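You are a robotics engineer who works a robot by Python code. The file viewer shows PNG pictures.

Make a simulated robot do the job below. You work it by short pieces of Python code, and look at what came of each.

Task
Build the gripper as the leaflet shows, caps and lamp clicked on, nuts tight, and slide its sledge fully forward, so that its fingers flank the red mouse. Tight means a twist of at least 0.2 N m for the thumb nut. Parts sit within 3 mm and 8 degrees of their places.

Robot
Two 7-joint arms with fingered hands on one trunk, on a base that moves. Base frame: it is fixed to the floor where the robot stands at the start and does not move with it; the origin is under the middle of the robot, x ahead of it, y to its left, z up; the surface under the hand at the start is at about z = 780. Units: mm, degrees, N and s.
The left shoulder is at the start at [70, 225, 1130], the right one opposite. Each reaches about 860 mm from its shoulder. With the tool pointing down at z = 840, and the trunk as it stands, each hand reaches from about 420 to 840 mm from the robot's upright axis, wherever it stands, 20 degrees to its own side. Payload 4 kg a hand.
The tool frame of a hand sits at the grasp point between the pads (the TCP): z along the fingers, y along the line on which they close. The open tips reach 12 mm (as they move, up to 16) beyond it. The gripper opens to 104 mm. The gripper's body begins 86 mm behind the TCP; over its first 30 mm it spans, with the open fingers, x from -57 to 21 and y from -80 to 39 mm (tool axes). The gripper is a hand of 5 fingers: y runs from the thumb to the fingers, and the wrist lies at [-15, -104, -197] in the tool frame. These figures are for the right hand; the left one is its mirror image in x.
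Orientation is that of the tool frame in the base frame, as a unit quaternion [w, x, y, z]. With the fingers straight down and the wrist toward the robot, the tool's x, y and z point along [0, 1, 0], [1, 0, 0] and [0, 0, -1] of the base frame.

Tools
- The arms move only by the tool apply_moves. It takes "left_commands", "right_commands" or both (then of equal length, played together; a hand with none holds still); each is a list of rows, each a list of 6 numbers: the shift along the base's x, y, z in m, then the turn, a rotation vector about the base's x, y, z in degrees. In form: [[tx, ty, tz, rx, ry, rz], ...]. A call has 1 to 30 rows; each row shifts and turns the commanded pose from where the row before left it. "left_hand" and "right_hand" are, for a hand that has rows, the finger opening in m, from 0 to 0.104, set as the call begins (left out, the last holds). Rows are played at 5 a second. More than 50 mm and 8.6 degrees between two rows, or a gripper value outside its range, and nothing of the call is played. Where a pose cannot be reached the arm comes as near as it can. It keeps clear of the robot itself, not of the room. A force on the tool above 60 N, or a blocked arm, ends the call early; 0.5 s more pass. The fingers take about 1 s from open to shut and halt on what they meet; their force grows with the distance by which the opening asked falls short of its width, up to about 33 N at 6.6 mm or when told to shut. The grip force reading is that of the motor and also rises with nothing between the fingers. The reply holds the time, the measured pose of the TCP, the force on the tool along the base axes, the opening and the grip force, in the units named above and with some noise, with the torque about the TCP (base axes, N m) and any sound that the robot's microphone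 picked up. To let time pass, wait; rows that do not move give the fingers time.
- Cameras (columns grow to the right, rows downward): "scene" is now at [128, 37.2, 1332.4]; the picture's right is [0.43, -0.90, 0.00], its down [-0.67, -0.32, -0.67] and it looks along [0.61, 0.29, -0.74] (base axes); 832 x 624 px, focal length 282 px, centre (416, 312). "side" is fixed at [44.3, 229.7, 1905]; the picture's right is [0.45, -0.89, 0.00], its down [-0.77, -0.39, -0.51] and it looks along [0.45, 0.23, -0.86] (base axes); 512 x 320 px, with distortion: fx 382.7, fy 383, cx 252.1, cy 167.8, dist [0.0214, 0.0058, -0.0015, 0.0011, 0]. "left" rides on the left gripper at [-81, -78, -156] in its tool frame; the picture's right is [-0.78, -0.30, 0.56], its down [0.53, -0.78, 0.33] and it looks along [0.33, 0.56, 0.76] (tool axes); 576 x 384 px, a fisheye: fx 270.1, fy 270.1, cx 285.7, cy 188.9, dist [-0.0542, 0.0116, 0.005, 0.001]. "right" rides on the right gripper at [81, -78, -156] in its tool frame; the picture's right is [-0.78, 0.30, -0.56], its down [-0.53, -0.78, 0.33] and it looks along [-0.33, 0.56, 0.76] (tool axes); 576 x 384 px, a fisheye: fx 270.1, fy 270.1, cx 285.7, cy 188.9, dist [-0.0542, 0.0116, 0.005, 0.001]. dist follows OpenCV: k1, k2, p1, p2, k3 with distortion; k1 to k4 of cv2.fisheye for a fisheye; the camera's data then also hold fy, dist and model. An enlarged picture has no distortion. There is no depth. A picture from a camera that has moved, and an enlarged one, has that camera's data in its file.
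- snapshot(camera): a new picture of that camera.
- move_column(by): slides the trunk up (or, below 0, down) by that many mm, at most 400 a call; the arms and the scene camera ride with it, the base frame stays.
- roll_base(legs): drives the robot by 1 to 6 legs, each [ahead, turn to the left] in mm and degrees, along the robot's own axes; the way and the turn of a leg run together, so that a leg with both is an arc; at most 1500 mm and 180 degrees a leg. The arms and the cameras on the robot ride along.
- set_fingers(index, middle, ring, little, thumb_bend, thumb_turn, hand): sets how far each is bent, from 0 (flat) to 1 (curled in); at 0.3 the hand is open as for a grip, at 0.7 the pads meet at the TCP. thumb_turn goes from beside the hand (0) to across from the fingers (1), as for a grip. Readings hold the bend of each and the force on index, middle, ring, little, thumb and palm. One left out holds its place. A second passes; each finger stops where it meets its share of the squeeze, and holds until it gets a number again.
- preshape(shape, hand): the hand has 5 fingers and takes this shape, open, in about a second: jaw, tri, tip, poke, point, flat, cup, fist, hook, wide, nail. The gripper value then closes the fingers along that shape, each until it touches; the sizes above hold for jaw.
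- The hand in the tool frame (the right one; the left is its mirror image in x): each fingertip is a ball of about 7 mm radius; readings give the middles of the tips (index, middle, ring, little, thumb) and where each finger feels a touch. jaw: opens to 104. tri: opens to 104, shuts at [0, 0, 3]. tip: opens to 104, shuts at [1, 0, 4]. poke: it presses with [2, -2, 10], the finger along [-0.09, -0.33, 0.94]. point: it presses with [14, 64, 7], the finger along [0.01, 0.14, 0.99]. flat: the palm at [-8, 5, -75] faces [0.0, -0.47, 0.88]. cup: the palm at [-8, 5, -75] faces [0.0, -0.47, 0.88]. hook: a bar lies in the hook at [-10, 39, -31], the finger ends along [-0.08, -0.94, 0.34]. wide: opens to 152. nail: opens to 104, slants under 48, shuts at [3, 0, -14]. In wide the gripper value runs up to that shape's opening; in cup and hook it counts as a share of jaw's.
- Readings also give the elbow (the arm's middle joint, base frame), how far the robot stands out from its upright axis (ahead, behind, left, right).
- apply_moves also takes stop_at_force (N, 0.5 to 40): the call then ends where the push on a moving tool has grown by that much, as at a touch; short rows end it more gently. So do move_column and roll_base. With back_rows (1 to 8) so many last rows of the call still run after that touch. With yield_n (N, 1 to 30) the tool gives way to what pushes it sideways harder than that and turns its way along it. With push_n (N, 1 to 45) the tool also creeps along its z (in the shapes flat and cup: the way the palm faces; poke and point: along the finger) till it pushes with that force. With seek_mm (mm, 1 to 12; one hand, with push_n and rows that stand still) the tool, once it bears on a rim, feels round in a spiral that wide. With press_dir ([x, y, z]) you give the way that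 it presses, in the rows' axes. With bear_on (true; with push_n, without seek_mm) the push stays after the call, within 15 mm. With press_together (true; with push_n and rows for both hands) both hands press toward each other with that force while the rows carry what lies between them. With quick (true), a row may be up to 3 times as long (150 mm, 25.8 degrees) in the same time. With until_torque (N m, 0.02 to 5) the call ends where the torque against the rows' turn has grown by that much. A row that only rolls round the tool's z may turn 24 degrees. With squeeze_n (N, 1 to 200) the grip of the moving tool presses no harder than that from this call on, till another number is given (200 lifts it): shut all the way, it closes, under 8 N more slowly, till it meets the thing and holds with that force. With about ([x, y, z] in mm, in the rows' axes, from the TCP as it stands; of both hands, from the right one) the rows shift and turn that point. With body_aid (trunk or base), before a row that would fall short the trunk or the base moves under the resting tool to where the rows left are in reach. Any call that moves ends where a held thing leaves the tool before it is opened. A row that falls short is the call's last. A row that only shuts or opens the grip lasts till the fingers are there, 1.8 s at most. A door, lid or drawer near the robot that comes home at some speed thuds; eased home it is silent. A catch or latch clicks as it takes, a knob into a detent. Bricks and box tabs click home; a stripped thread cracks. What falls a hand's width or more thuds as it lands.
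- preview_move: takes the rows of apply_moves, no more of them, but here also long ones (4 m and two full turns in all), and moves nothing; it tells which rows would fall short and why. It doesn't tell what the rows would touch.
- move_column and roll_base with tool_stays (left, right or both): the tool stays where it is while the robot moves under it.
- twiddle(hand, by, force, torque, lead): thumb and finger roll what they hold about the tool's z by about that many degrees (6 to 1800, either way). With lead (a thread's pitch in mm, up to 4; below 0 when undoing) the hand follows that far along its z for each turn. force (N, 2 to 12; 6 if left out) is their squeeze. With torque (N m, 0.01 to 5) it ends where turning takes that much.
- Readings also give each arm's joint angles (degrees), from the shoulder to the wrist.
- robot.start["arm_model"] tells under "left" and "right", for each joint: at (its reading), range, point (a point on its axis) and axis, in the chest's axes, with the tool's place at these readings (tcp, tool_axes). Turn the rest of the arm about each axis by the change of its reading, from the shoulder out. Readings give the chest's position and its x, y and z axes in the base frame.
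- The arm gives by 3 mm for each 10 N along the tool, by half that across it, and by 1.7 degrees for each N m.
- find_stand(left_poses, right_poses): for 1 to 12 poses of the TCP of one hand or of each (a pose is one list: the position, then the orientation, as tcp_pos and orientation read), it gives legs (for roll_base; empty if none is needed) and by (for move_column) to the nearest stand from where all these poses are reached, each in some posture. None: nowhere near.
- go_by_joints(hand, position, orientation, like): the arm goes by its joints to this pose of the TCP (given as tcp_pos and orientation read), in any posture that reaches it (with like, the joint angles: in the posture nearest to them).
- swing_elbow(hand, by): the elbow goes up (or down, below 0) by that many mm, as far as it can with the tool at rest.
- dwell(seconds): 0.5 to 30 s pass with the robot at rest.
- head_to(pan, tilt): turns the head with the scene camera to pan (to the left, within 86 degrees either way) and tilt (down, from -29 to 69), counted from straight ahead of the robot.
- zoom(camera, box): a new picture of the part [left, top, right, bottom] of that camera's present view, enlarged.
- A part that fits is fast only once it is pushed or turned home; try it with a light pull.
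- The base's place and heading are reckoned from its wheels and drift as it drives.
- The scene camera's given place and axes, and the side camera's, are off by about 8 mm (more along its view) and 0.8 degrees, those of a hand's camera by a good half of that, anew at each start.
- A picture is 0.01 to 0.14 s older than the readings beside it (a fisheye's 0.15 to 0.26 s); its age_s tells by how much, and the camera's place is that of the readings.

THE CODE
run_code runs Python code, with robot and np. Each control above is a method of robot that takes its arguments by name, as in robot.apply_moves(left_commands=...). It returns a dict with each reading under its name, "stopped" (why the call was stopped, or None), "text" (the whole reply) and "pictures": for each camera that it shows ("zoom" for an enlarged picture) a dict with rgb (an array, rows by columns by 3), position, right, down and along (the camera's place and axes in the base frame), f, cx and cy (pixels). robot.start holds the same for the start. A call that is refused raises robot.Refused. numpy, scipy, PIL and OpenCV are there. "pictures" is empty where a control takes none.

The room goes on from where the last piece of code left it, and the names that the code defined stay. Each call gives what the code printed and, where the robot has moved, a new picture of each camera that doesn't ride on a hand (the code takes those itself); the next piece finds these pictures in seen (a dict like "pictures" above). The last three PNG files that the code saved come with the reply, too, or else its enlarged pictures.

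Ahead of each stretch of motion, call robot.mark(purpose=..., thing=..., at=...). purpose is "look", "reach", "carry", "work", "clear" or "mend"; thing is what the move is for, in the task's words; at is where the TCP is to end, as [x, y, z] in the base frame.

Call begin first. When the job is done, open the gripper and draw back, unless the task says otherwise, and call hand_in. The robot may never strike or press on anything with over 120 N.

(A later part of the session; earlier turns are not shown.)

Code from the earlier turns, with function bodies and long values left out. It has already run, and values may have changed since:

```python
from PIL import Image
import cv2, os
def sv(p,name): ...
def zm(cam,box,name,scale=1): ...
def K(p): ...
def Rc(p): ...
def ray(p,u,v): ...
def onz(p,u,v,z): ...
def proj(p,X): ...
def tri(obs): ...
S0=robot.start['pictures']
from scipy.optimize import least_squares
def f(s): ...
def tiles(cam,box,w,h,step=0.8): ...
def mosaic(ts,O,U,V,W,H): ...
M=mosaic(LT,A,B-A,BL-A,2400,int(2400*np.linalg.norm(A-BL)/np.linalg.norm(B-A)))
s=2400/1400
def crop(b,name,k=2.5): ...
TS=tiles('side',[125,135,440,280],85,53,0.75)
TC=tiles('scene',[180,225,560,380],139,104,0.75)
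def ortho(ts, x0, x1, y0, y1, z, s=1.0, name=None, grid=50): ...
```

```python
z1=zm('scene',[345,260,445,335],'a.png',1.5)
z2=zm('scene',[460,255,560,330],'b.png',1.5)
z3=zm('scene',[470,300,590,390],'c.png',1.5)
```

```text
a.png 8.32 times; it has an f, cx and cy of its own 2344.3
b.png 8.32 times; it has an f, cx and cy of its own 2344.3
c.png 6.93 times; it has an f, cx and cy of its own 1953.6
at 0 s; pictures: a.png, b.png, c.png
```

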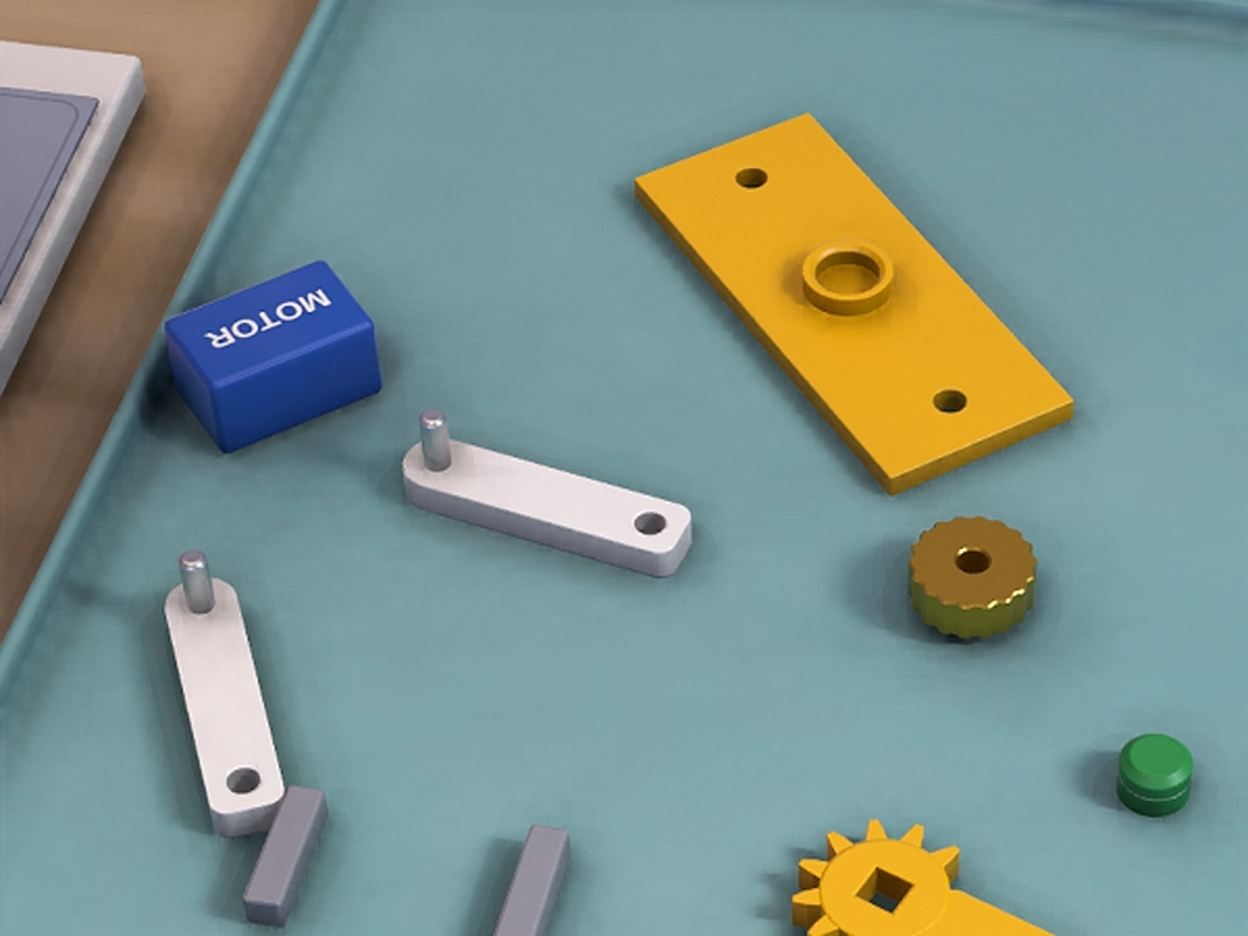

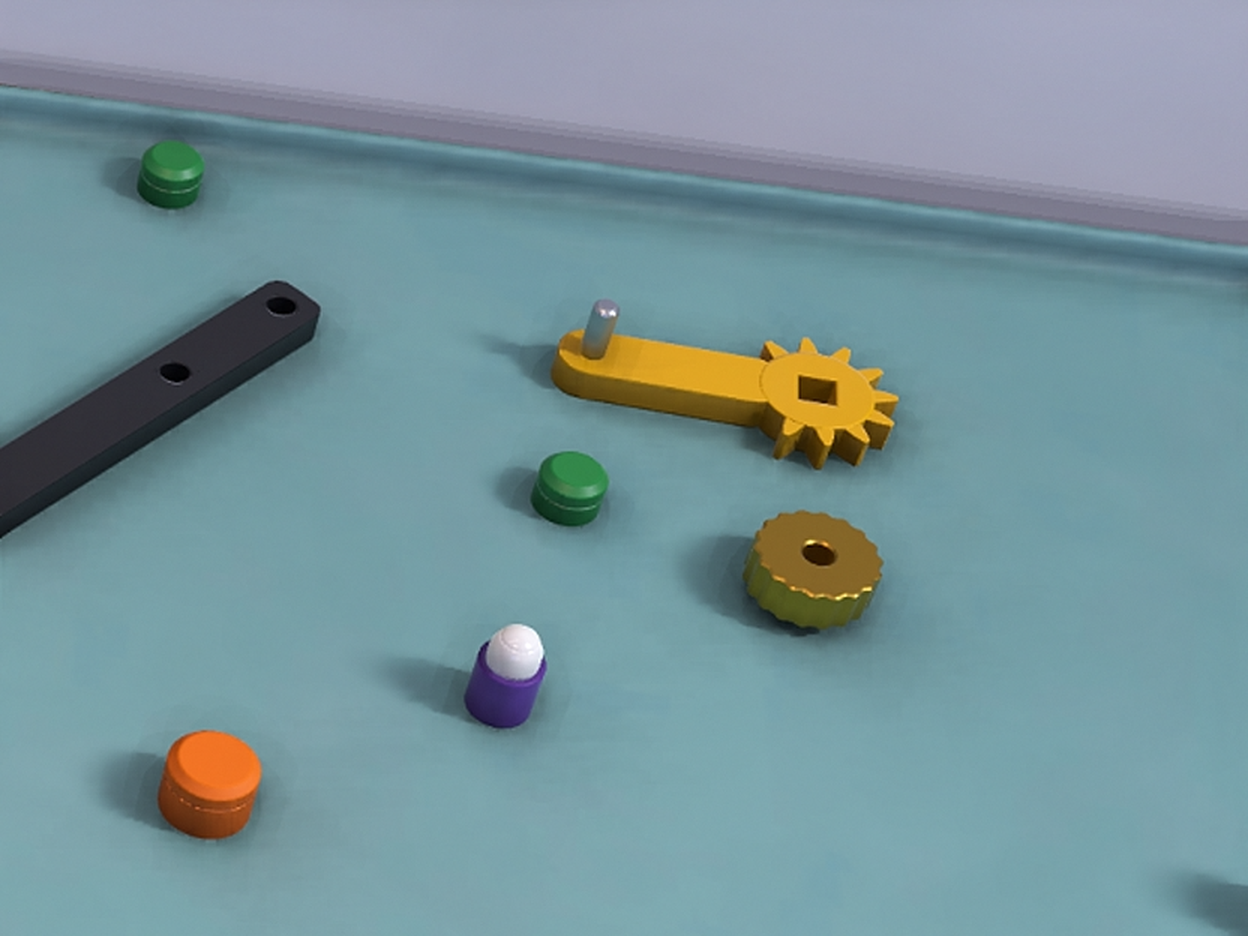

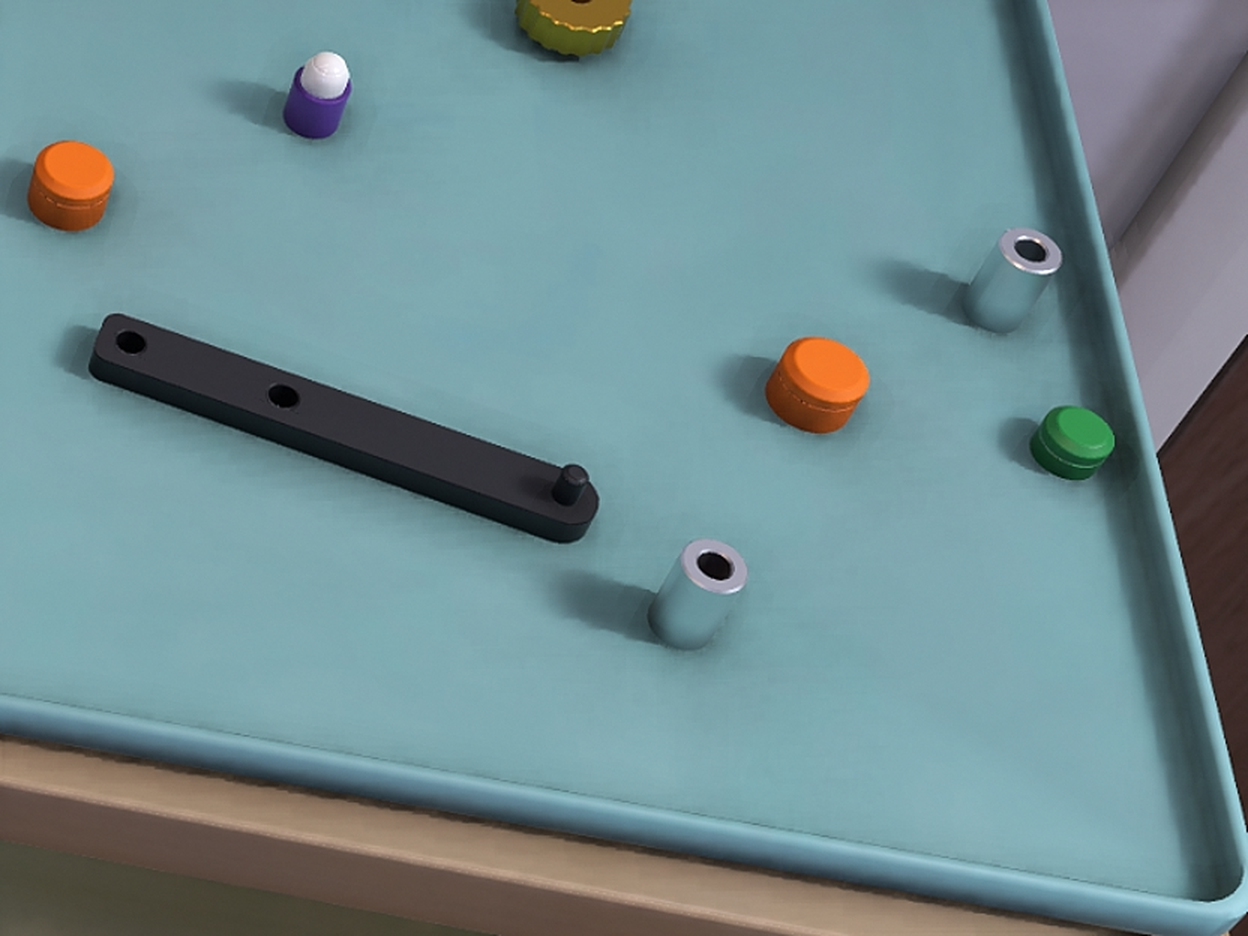

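```python
L0=robot.snapshot(camera='left')['pictures']['left']; R0=robot.snapshot(camera='right')['pictures']['right']
Image.fromarray(L0['rgb']).resize((1152,768),Image.LANCZOS).save('a.png'); Image.fromarray(R0['rgb']).resize((1152,768),Image.LANCZOS).save('b.png')
for k,v in L0.items():
    if k!='rgb': print(k,v)
for k,v in R0.items():
    if k!='rgb': print(k,v)
Image.fromarray(S0['side']['rgb']).resize((1280,800),Image.LANCZOS).save('c.png')
```

```text
position [ 297.7  300.  1213.9]
right [-0.2959 -0.7761 -0.5569]
down [-0.7768  0.5348 -0.3326]
along [ 0.556   0.3342 -0.7611]
f 270.1
cx 285.7
cy 188.9
fy 270.1
dist [-0.0542  0.0116  0.005   0.001 ]
model fisheye
age_s 0.184
position [ 480.5   36.9 1253. ]
right [ 0.2963 -0.7758  0.5571]
down [-0.7761 -0.5355 -0.333 ]
along [ 0.5567 -0.3336 -0.7608]
f 270.1
cx 285.7
cy 188.9
fy 270.1
dist [-0.0542  0.0116  0.005   0.001 ]
model fisheye
age_s 0.23
at 0 s; pictures: a.png, b.png, c.png
```

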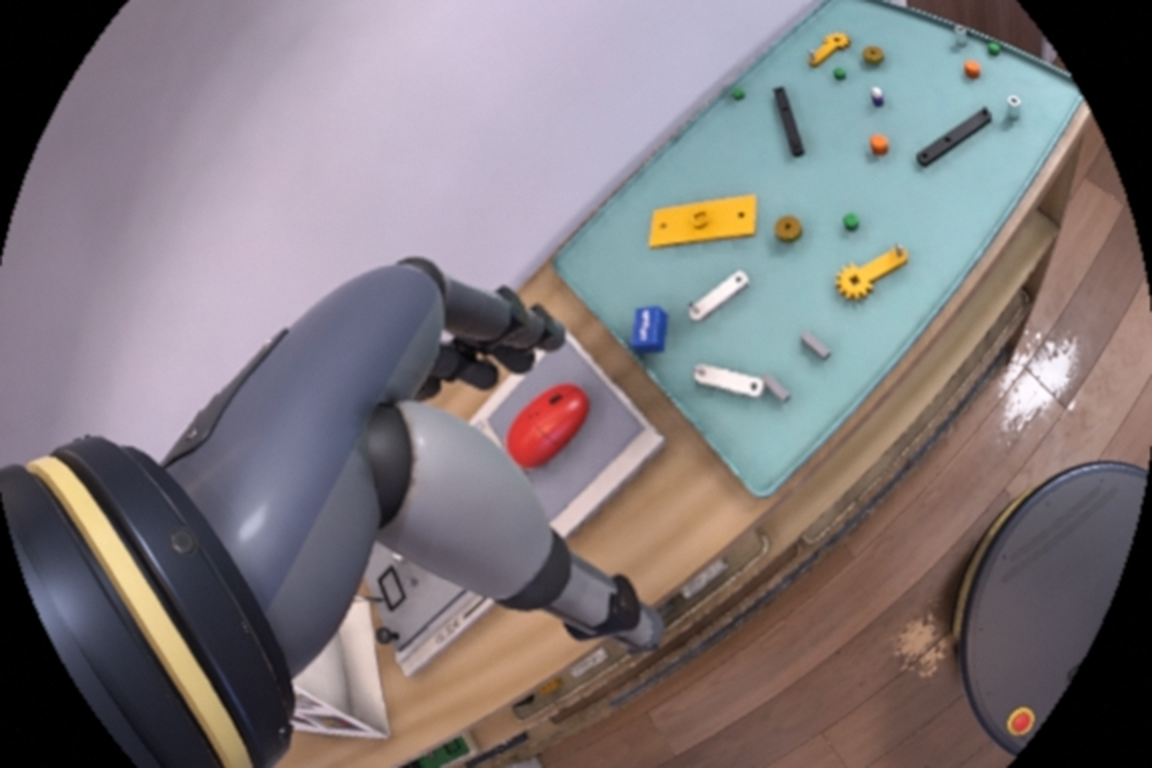

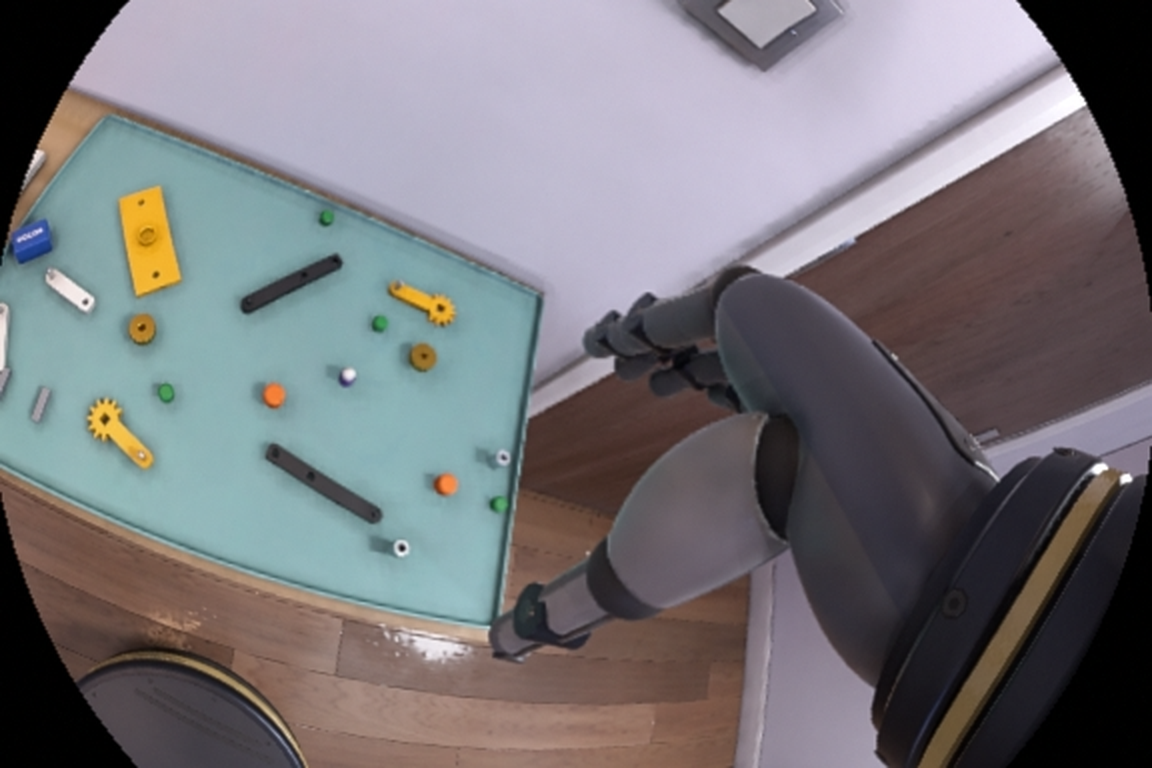

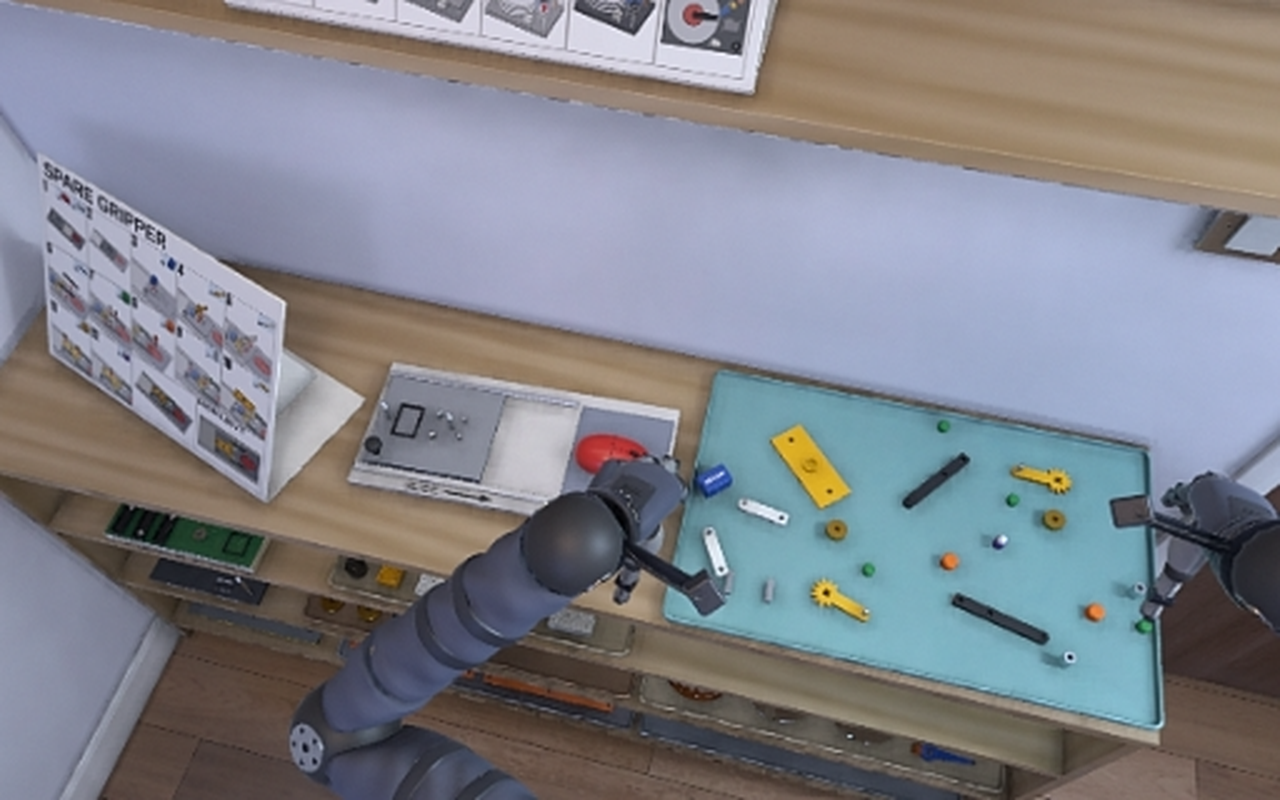

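```python
SIZE={'scene':(832,624),'side':(512,320),'left':(576,384),'right':(576,384)}
def zoom_at(cam,base,X,mag=6):
    W,H=SIZE[cam]; u,v=proj(base,X)[0]; w,h=W/mag,H/mag
    u=np.clip(u,w/2,W-w/2); v=np.clip(v,h/2,H-h/2)
    p=robot.zoom(camera=cam,box=[float(u-w/2),float(v-h/2),float(u+w/2),float(v+h/2)])['pictures']['zoom']
    p['cam']=cam
    return p
def patch(p,X,half,s):
    n=int(2*half*s); g=(np.arange(n)+.5)/s-half
    uu,vv=np.meshgrid(g,g)
    P=np.c_[X[0]-vv.ravel(),X[1]-uu.ravel(),np.full(n*n,X[2])]
    q=proj(p,P).reshape(n,n,2).astype(np.float32)
    return cv2.remap(p['rgb'],q[...,0],q[...,1],cv2.INTER_CUBIC)
def sheet(ims,cols,name):
    h=max(i.shape[0] for i in ims); w=max(i.shape[1] for i in ims)
    rows=(len(ims)+cols-1)//cols; S=np.zeros((rows*(h+2),cols*(w+2),3),np.uint8)
    for k,i in enumerate(ims):
        S[(k//cols)*(h+2):(k//cols)*(h+2)+i.shape[0],(k%cols)*(w+2):(k%cols)*(w+2)+i.shape[1]]=i
    Image.fromarray(S).save(name)
t=zoom_at('right',R0,[590,50,790])
for k,v in t.items():
    if k!='rgb': print(k,v)
print(t['rgb'].shape)
Image.fromarray(t['rgb']).save('c.png')
_=ortho([L0],250,900,-250,1000,782,1.3,'a.png'); _=ortho([R0],250,900,-250,1000,782,1.3,'b.png')
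```

```text
position [ 480.5   36.9 1253. ]
right [ 0.2963 -0.7758  0.5571]
down [-0.7761 -0.5355 -0.333 ]
along [ 0.5567 -0.3336 -0.7608]
f 1081.5
cx 954.1
cy 102.8
age_s 0.23
cam right
(576, 576, 3)
at 0 s; pictures: c.png, a.png, b.png
```

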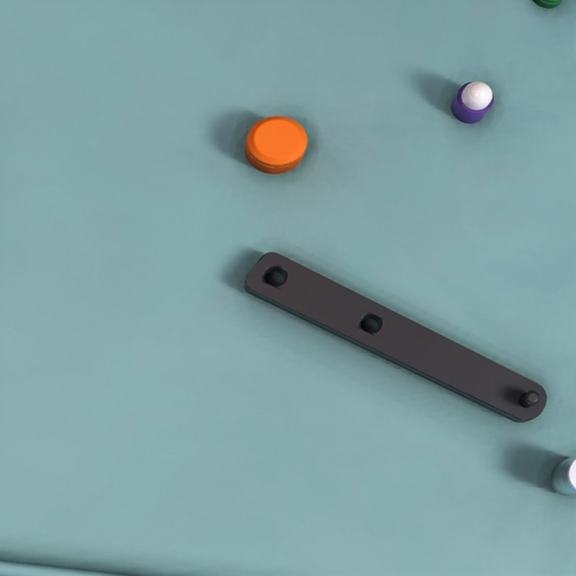

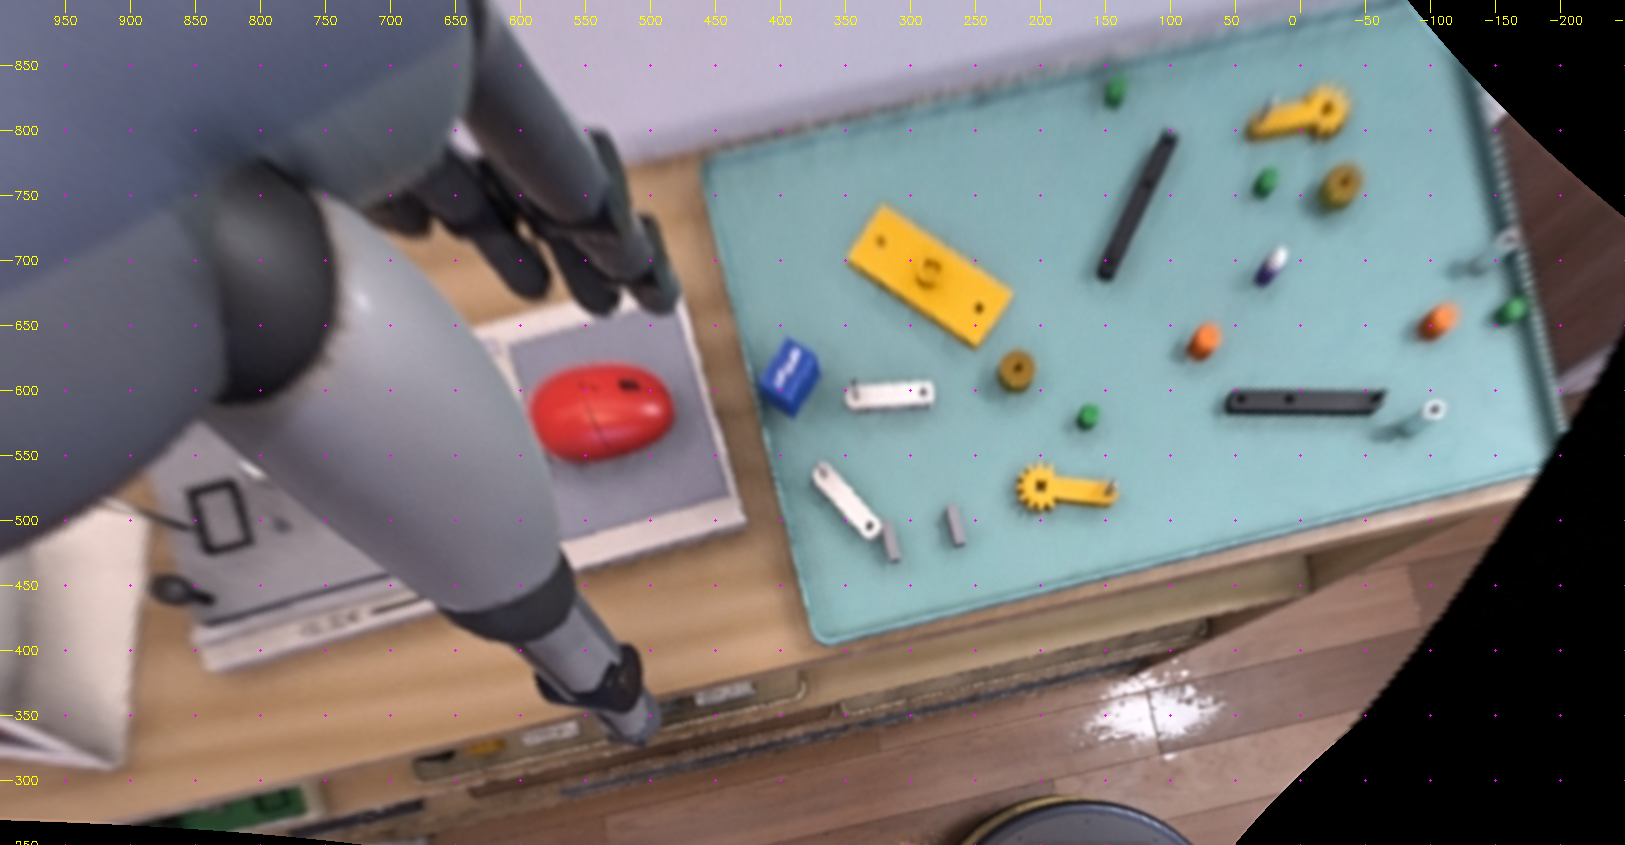

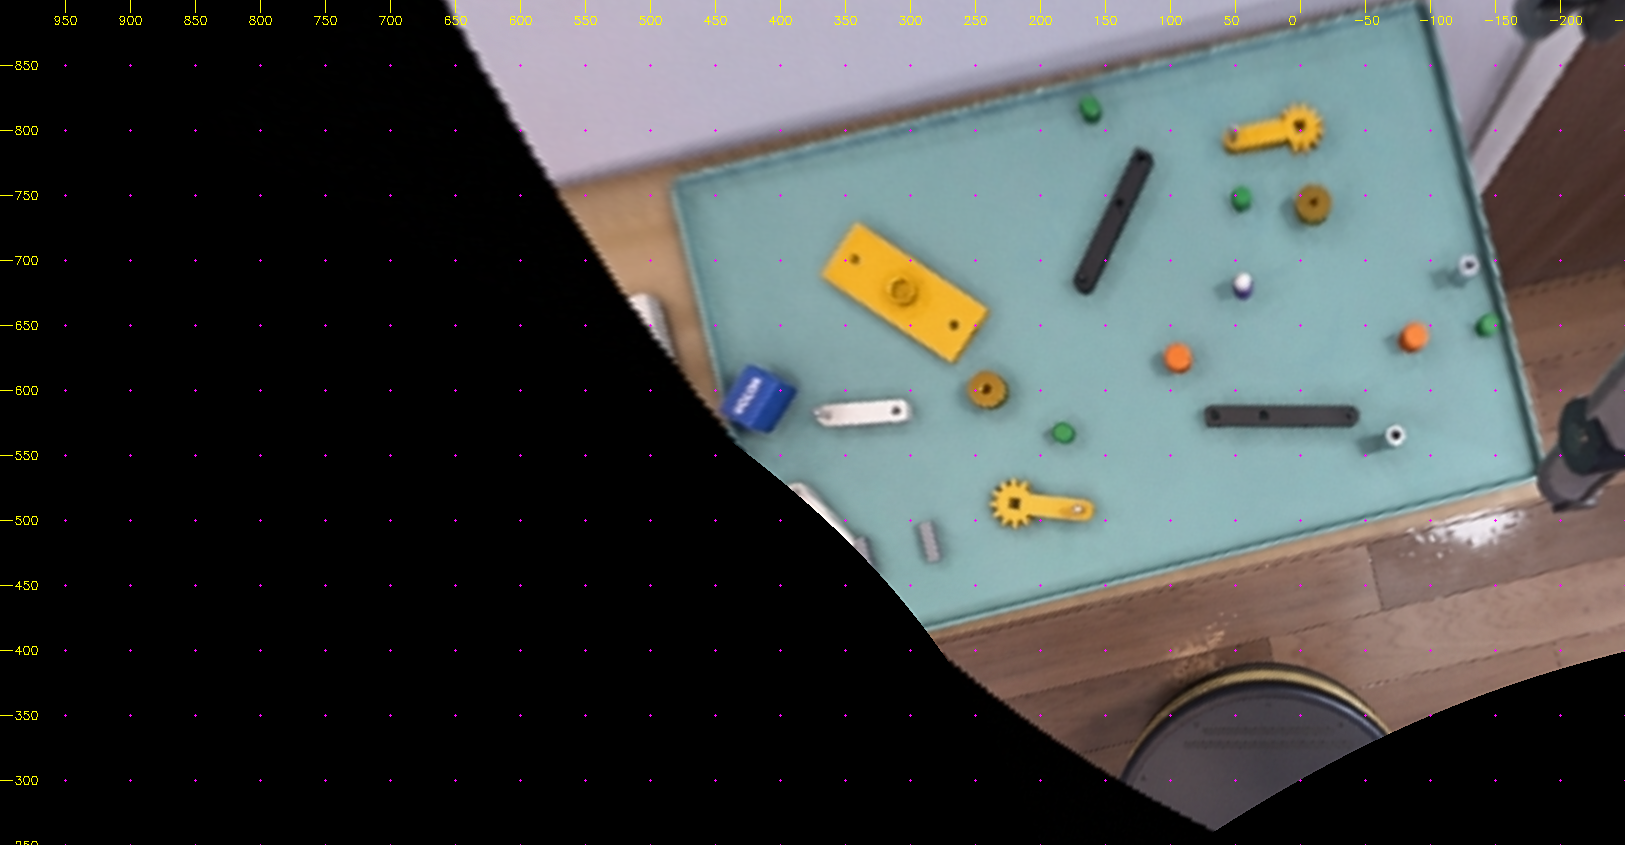

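```python
from scipy import ndimage as ndi
from scipy.optimize import minimize
F0={'ph1':[(878,252),(847,254),(880,241),(854,259)],
'ph2':[(974,315),(946,319),(979,307),(953,325)],
'l1':[(920,398),(890,401),(923,392),(896,410)],
'l2':[(867,526),(838,532),(870,525),None],
'n1':[(1010,375),(979,375),(1018,367),(986,388)],
'n2':[(1324,193),(1299,192),(1343,182),(1313,201)],
'f1a':[(1227,401),(1203,406),(1241,398),(1214,415)],
'f1b':[(1274,401),(1252,406),(1290,399),(1263,415)],
'f2a':[(1156,152),(1129,154),(1169,140),(1141,157)],
'f2b':[(1135,195),(1108,197),(1147,184),(1119,202)],
's1':[(1403,414),(1380,412),(1434,409),(1395,435)],
's2':[(1474,252),(1451,247),(1509,239),(1469,265)],
'gA':[(1034,487),(1008,492),(1040,485),(1014,503)],
'gB':[(1310,120),(1286,122),(1326,108),(1299,125)]}
def zoom_at(cam,base,X,mag=6):
    W,H=SIZE[cam]; u,v=proj(base,X)[0]
    if cam in('left','right'): w=h=W/mag
    else: w,h=W/mag,H/mag
    u=np.clip(u,w/2,W-w/2); v=np.clip(v,h/2,H-h/2)
    p=robot.zoom(camera=cam,box=[float(u-w/2),float(v-h/2),float(u+w/2),float(v+h/2)])['pictures']['zoom']
    p['cam']=cam
    return p
CAMS=['side','scene','left','right']; BASE0={'side':S0['side'],'scene':S0['scene'],'left':L0,'right':R0}
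Z0={}
for n,l in F0.items():
    for c,uv in zip(CAMS,l):
        if uv is None: continue
        X=np.array([900-uv[1]/1.3,1000-uv[0]/1.3,782.])
        try: Z0[n,c]=(zoom_at(c,BASE0[c],X),X)
        except Exception as e: print(n,c,e)
ims=[]
for c in CAMS:
    for n in F0:
        ims.append(patch(*Z0[n,c],9,6) if (n,c) in Z0 else np.zeros((108,108,3),np.uint8))
sheet(ims,len(F0),'a.png')
print([ (k,round(v[0]['f'])) for k,v in Z0.items()][:8])
```

```text
[(('ph1', 'side'), 2299), (('ph1', 'scene'), 1690), (('ph1', 'left'), 1356), (('ph1', 'right'), 293), (('ph2', 'side'), 2302), (('ph2', 'scene'), 1690), (('ph2', 'left'), 1230), (('ph2', 'right'), 596)]
at 0 s; pictures: a.png
```

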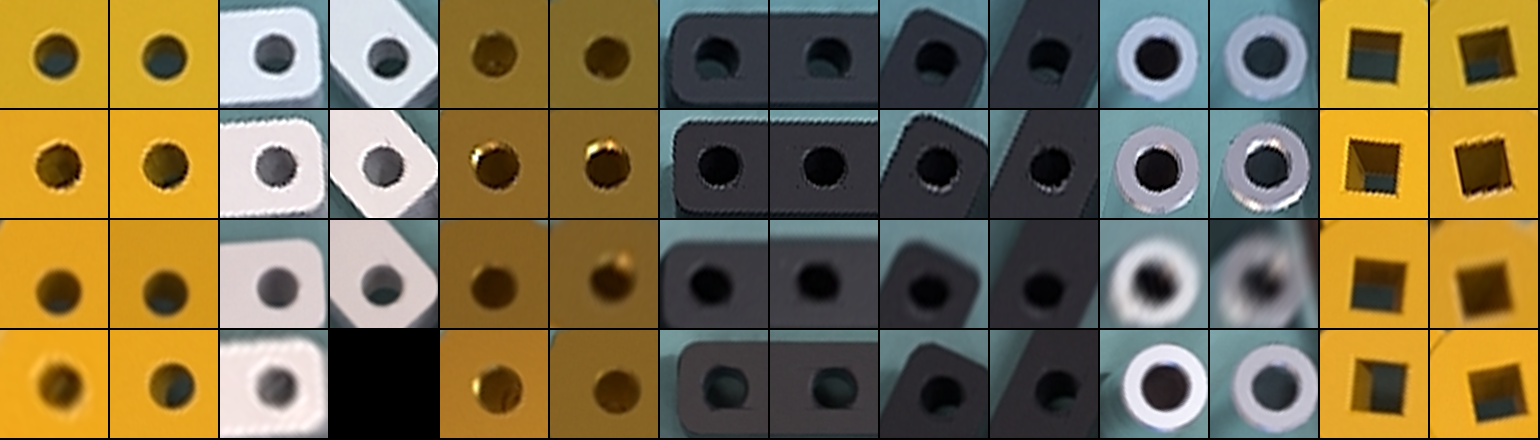

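```python
from scipy.spatial.transform import Rotation as Rot
def q2R(q): return Rot.from_quat([q[1],q[2],q[3],q[0]]).as_matrix()
def R2q(R):
    q=Rot.from_matrix(R).as_quat(); return [float(q[3]),float(q[0]),float(q[1]),float(q[2])]
def rv(v): return Rot.from_rotvec(np.radians(v)).as_matrix()
def samp(img,uv):
    return np.stack([ndi.map_coordinates(img[...,k],[uv[:,1],uv[:,0]],order=1,mode='nearest') for k in range(img.shape[2])],1)
def fit_shape(p,X,kind='circle',r0=3.6,ang=0,rng=2.5,s=8,fixr=False,half=None):
    half=half or r0*1.5+rng+2
    im=patch(p,X,half,s).astype(float); im=np.sqrt(im+5)
    def pts(r):
        if kind=='circle':
            a=np.linspace(0,2*np.pi,48,endpoint=False); N=np.c_[np.cos(a),np.sin(a)]; return N*r,N
        P=[];N=[]
        for k in range(4):
            a=np.radians(ang+90*k); n=np.array([np.cos(a),np.sin(a)]); t=np.array([-n[1],n[0]])
            for w in np.linspace(-.8,.8,10): P.append(n*r+t*w*r); N.append(n)
        return np.array(P),np.array(N)
    def topx(P): return np.c_[(half-P[:,1])*s-.5,(half-P[:,0])*s-.5]
    g=ndi.gaussian_filter(im,(0.2*s,0.2*s,0))
    def sc(x):
        P,N=pts(r0 if fixr else x[2]); P=P+x[:2]
        d=np.linalg.norm(samp(g,topx(P+N*.3))-samp(g,topx(P-N*.3)),axis=1)
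        return -np.mean(np.sqrt(d+.02))
    c=[(sc(np.array([a,b,r0])),a,b) for a in np.arange(-rng,rng+.01,.4) for b in np.arange(-rng,rng+.01,.4)]
    _,a,b=min(c); x0=np.array([a,b,r0])
    r=minimize(sc,x0,method='Nelder-Mead',options=dict(initial_simplex=np.vstack([x0,x0+.2*np.eye(3)]),xatol=.005,fatol=1e-5))
    x=r.x; rr=r0 if fixr else x[2]
    vis=patch(p,X,half,s).copy()
    for u,v in topx(pts(rr)[0]+x[:2]): cv2.circle(vis,(int(round(u)),int(round(v))),0,(255,0,0),-1)
    return np.array([X[0]+x[0],X[1]+x[1],X[2]]),rr,vis
OBS0={}; ims=[]
for c in CAMS:
    for n in F0:
        if (n,c) not in Z0: ims.append(np.zeros((10,10,3),np.uint8)); continue
        p,X=Z0[n,c]
        if n[0]=='g': Y,r,vis=fit_shape(p,X,'sq',4.3,ang=-5 if n=='gA' else 11,half=8,rng=2,s=7)
        elif n[0]=='s': Y,r,vis=fit_shape(p,X,'circle',6.8,half=9,rng=1.6,s=6)
        else: Y,r,vis=fit_shape(p,X,half=8,rng=2,s=7)
        OBS0[n,c]=(p,proj(p,Y)[0]); ims.append(vis)
sheet(ims,len(F0),'a.png')
def corr(p,e):
    q=dict(p); R=Rc(p); q['position']=np.array(p['position'],float)+R.T@e[:3]; Rn=rv(e[3:6]).T@R
    q['right'],q['down'],q['along']=Rn; return q
names=list(F0)
def resid(x):
    E=x[:24].reshape(4,6); P=x[24:].reshape(-1,3); out=[]
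    for (n,c),(p,uv) in OBS0.items():
        q=corr(p,E[CAMS.index(c)]); X=P[names.index(n)]
        d=np.linalg.norm(X-q['position']); sg=0.15 if p['f']>900 else 0.5
        out+=list((proj(q,X)[0]-uv)*d/p['f']/sg)
    for i,c in enumerate(CAMS):
        k=1 if i<2 else .6
        out+=list(E[i,:3]/(np.array([5,5,8])*k))+list(E[i,3:]/(.5*k))
    return np.array(out)
x0=np.r_[np.zeros(24),np.array([tri([(OBS0[n,c][0],*OBS0[n,c][1]) for c in CAMS if (n,c) in OBS0])[0] for n in names]).ravel()]
sol=least_squares(resid,x0,loss='soft_l1')
E0=dict(zip(CAMS,sol.x[:24].reshape(4,6))); P0=dict(zip(names,sol.x[24:].reshape(-1,3)))
np.set_printoptions(precision=2,suppress=True,linewidth=150)
print(E0); 
for n in P0: print(n,P0[n])
print(np.sqrt(np.mean(sol.fun[:-24]**2)), sol.fun[-24:])
```

```text
{'side': array([ 3.39, -0.56,  0.49, -0.08, -0.22,  0.21]), 'scene': array([ 6.02, -2.15, -0.92,  0.04,  0.6 ,  0.04]), 'left': array([-2.09,  0.85, -1.42, -0.04,  0.01, -0.01]), 'right': array([-1.77,  1.53,  1.41,  0.14,  0.36, -0.04])}
ph1 [689.1  322.87 805.97]
ph2 [641.7  251.05 805.1 ]
l1 [578.99 291.68 807.21]
l2 [482.74 331.13 806.69]
n1 [593.31 224.1  812.28]
n2 [728.09 -10.93 811.63]
f1a [575.92  60.7  805.94]
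f1b [575.92  25.18 805.8 ]
f2a [761.88 114.25 806.93]
f2b [729.69 129.44 807.33]
s1 [559.   -67.44 820.43]
s2 [ 678.51 -119.64  820.89]
gA [512.02 206.25 806.51]
gB [786.29  -1.48 806.59]
0.8655854940976685 [ 0.68 -0.11  0.06 -0.15 -0.43  0.41  1.2  -0.43 -0.11  0.07  1.19  0.09 -0.7   0.28 -0.3  -0.12  0.02 -0.03 -0.59  0.51  0.29  0.47  1.21 -0.15]
at 0 s; pictures: a.png
```

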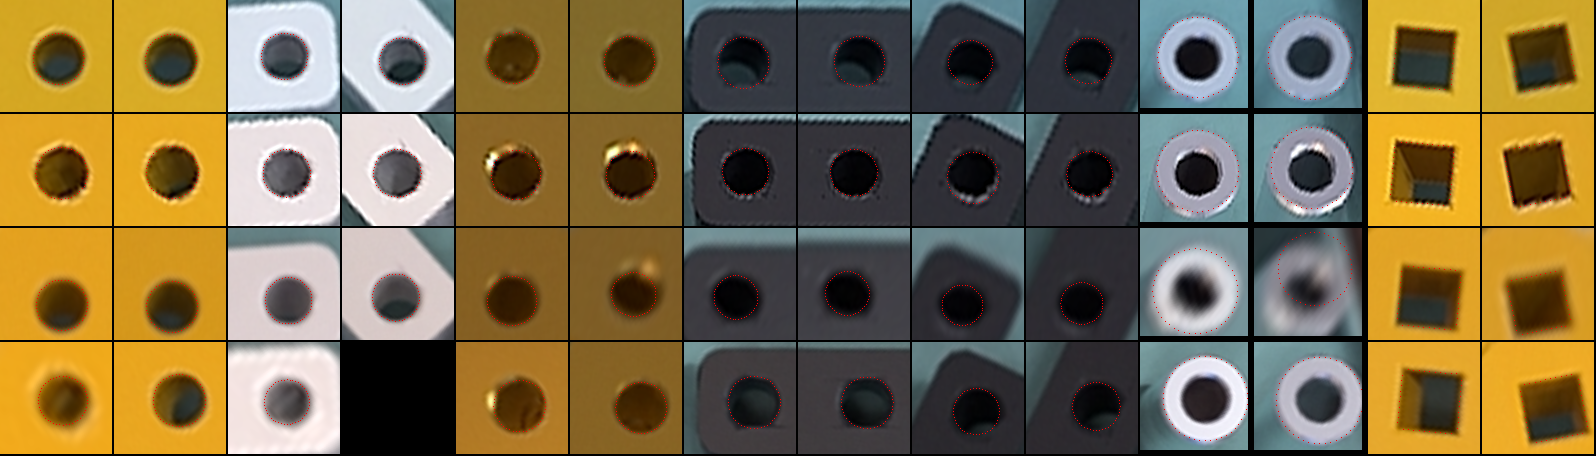

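```python
TSc=[corr(p,E0['side']) for p in TS]; TCc=[corr(p,E0['scene']) for p in TC]
sideC=corr(S0['side'],E0['side']); sceneC=corr(S0['scene'],E0['scene'])
_=ortho(TSc,370,670,430,880,812,3.4,'a.png',grid=20); _=ortho(TCc,370,670,430,880,812,3.4,'b.png',grid=20)
# leaflet on the shelf: bottom edge 
a=ray(sideC,228/2.5,8/2.5); b=ray(sideC,754/2.5,94/2.5)
for z in (1300,1400,1450,1500,1550):
    A_=onz(sideC,228/2.5,8/2.5,z); B_=onz(sideC,754/2.5,94/2.5,z); print(z,A_,B_,np.linalg.norm(A_-B_), onz(sideC,1280/2.5,205/2.5,z))
for uv in [(245,265),(700,355),(1160,743),(330,560),(665,625)]:
    print(uv,onz(sideC,uv[0]/2.5,uv[1]/2.5,796))
```

```text
1300 [ 599.88  951.84 1300.  ] [ 720.15  446.54 1300.  ] 519.4205784046334 [ 787.75    4.54 1300.  ]
1400 [ 508.39  832.01 1400.  ] [ 608.78  410.24 1400.  ] 433.54700055426133 [ 665.2    41.32 1400.  ]
1450 [ 462.65  772.09 1450.  ] [ 553.09  392.1  1450.  ] 390.6102116290752 [ 603.93   59.71 1450.  ]
1500 [ 416.91  712.18 1500.  ] [ 497.41  373.95 1500.  ] 347.6734227038893 [ 542.65   78.1  1500.  ]
1550 [ 371.16  652.26 1550.  ] [ 441.72  355.8  1550.  ] 304.7366337787031 [ 481.38   96.49 1550.  ]
(245, 265) [ 605.13 1159.08  796.  ]
(700, 355) [763.51 488.41 796.  ]
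(1160, 743) [ 519.17 -185.07  796.  ]
(330, 560) [278.55 768.66 796.  ]
(665, 625) [391.3  362.18 796.  ]
at 0 s; pictures: a.png, b.png
```

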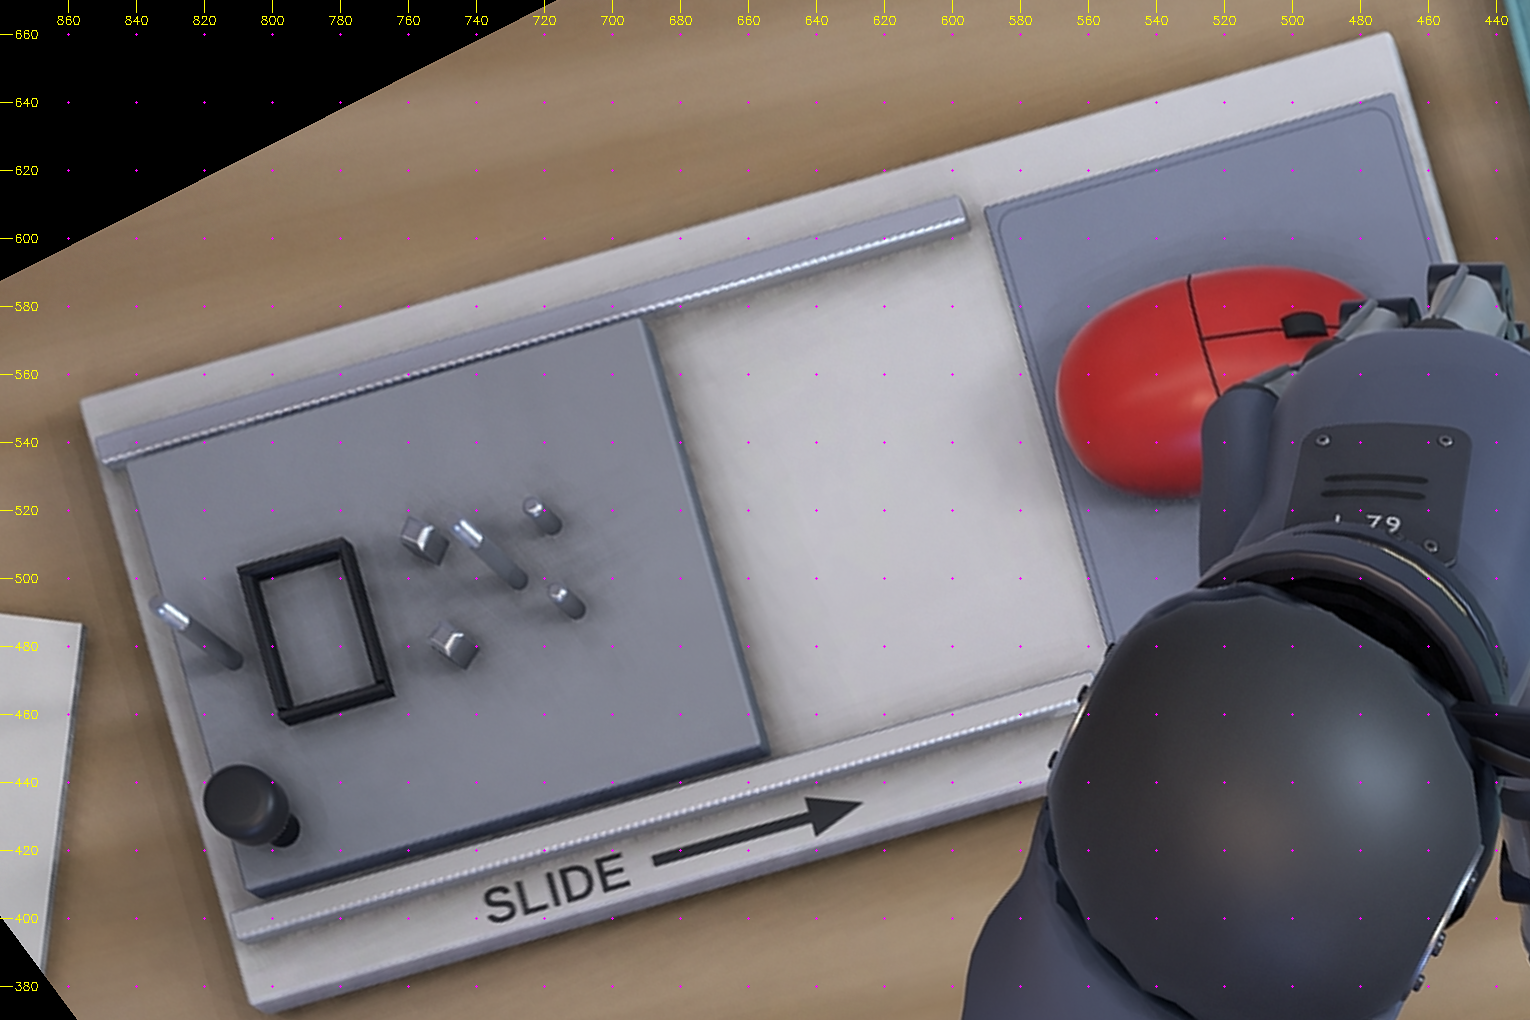

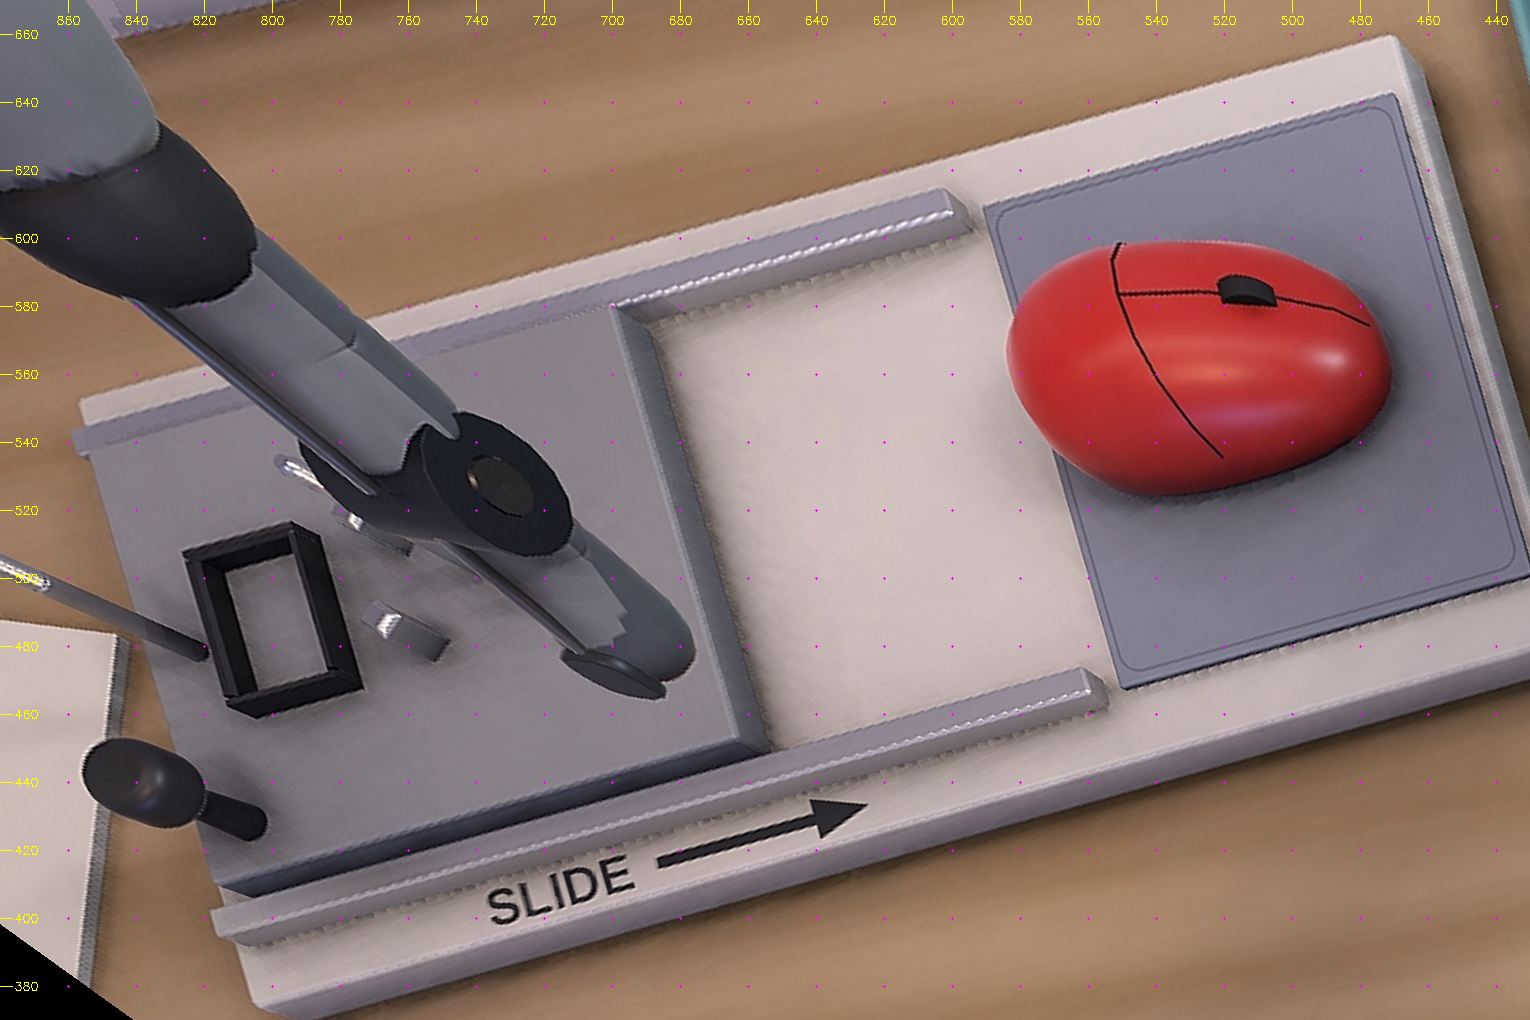

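```python
_=ortho(TSc,440,860,60,460,807,3.4,'a.png',grid=20); _=ortho(TSc,500,880,-200,200,807,3.4,'b.png',grid=20)
```

```text
at 0 s; pictures: a.png, b.png
```

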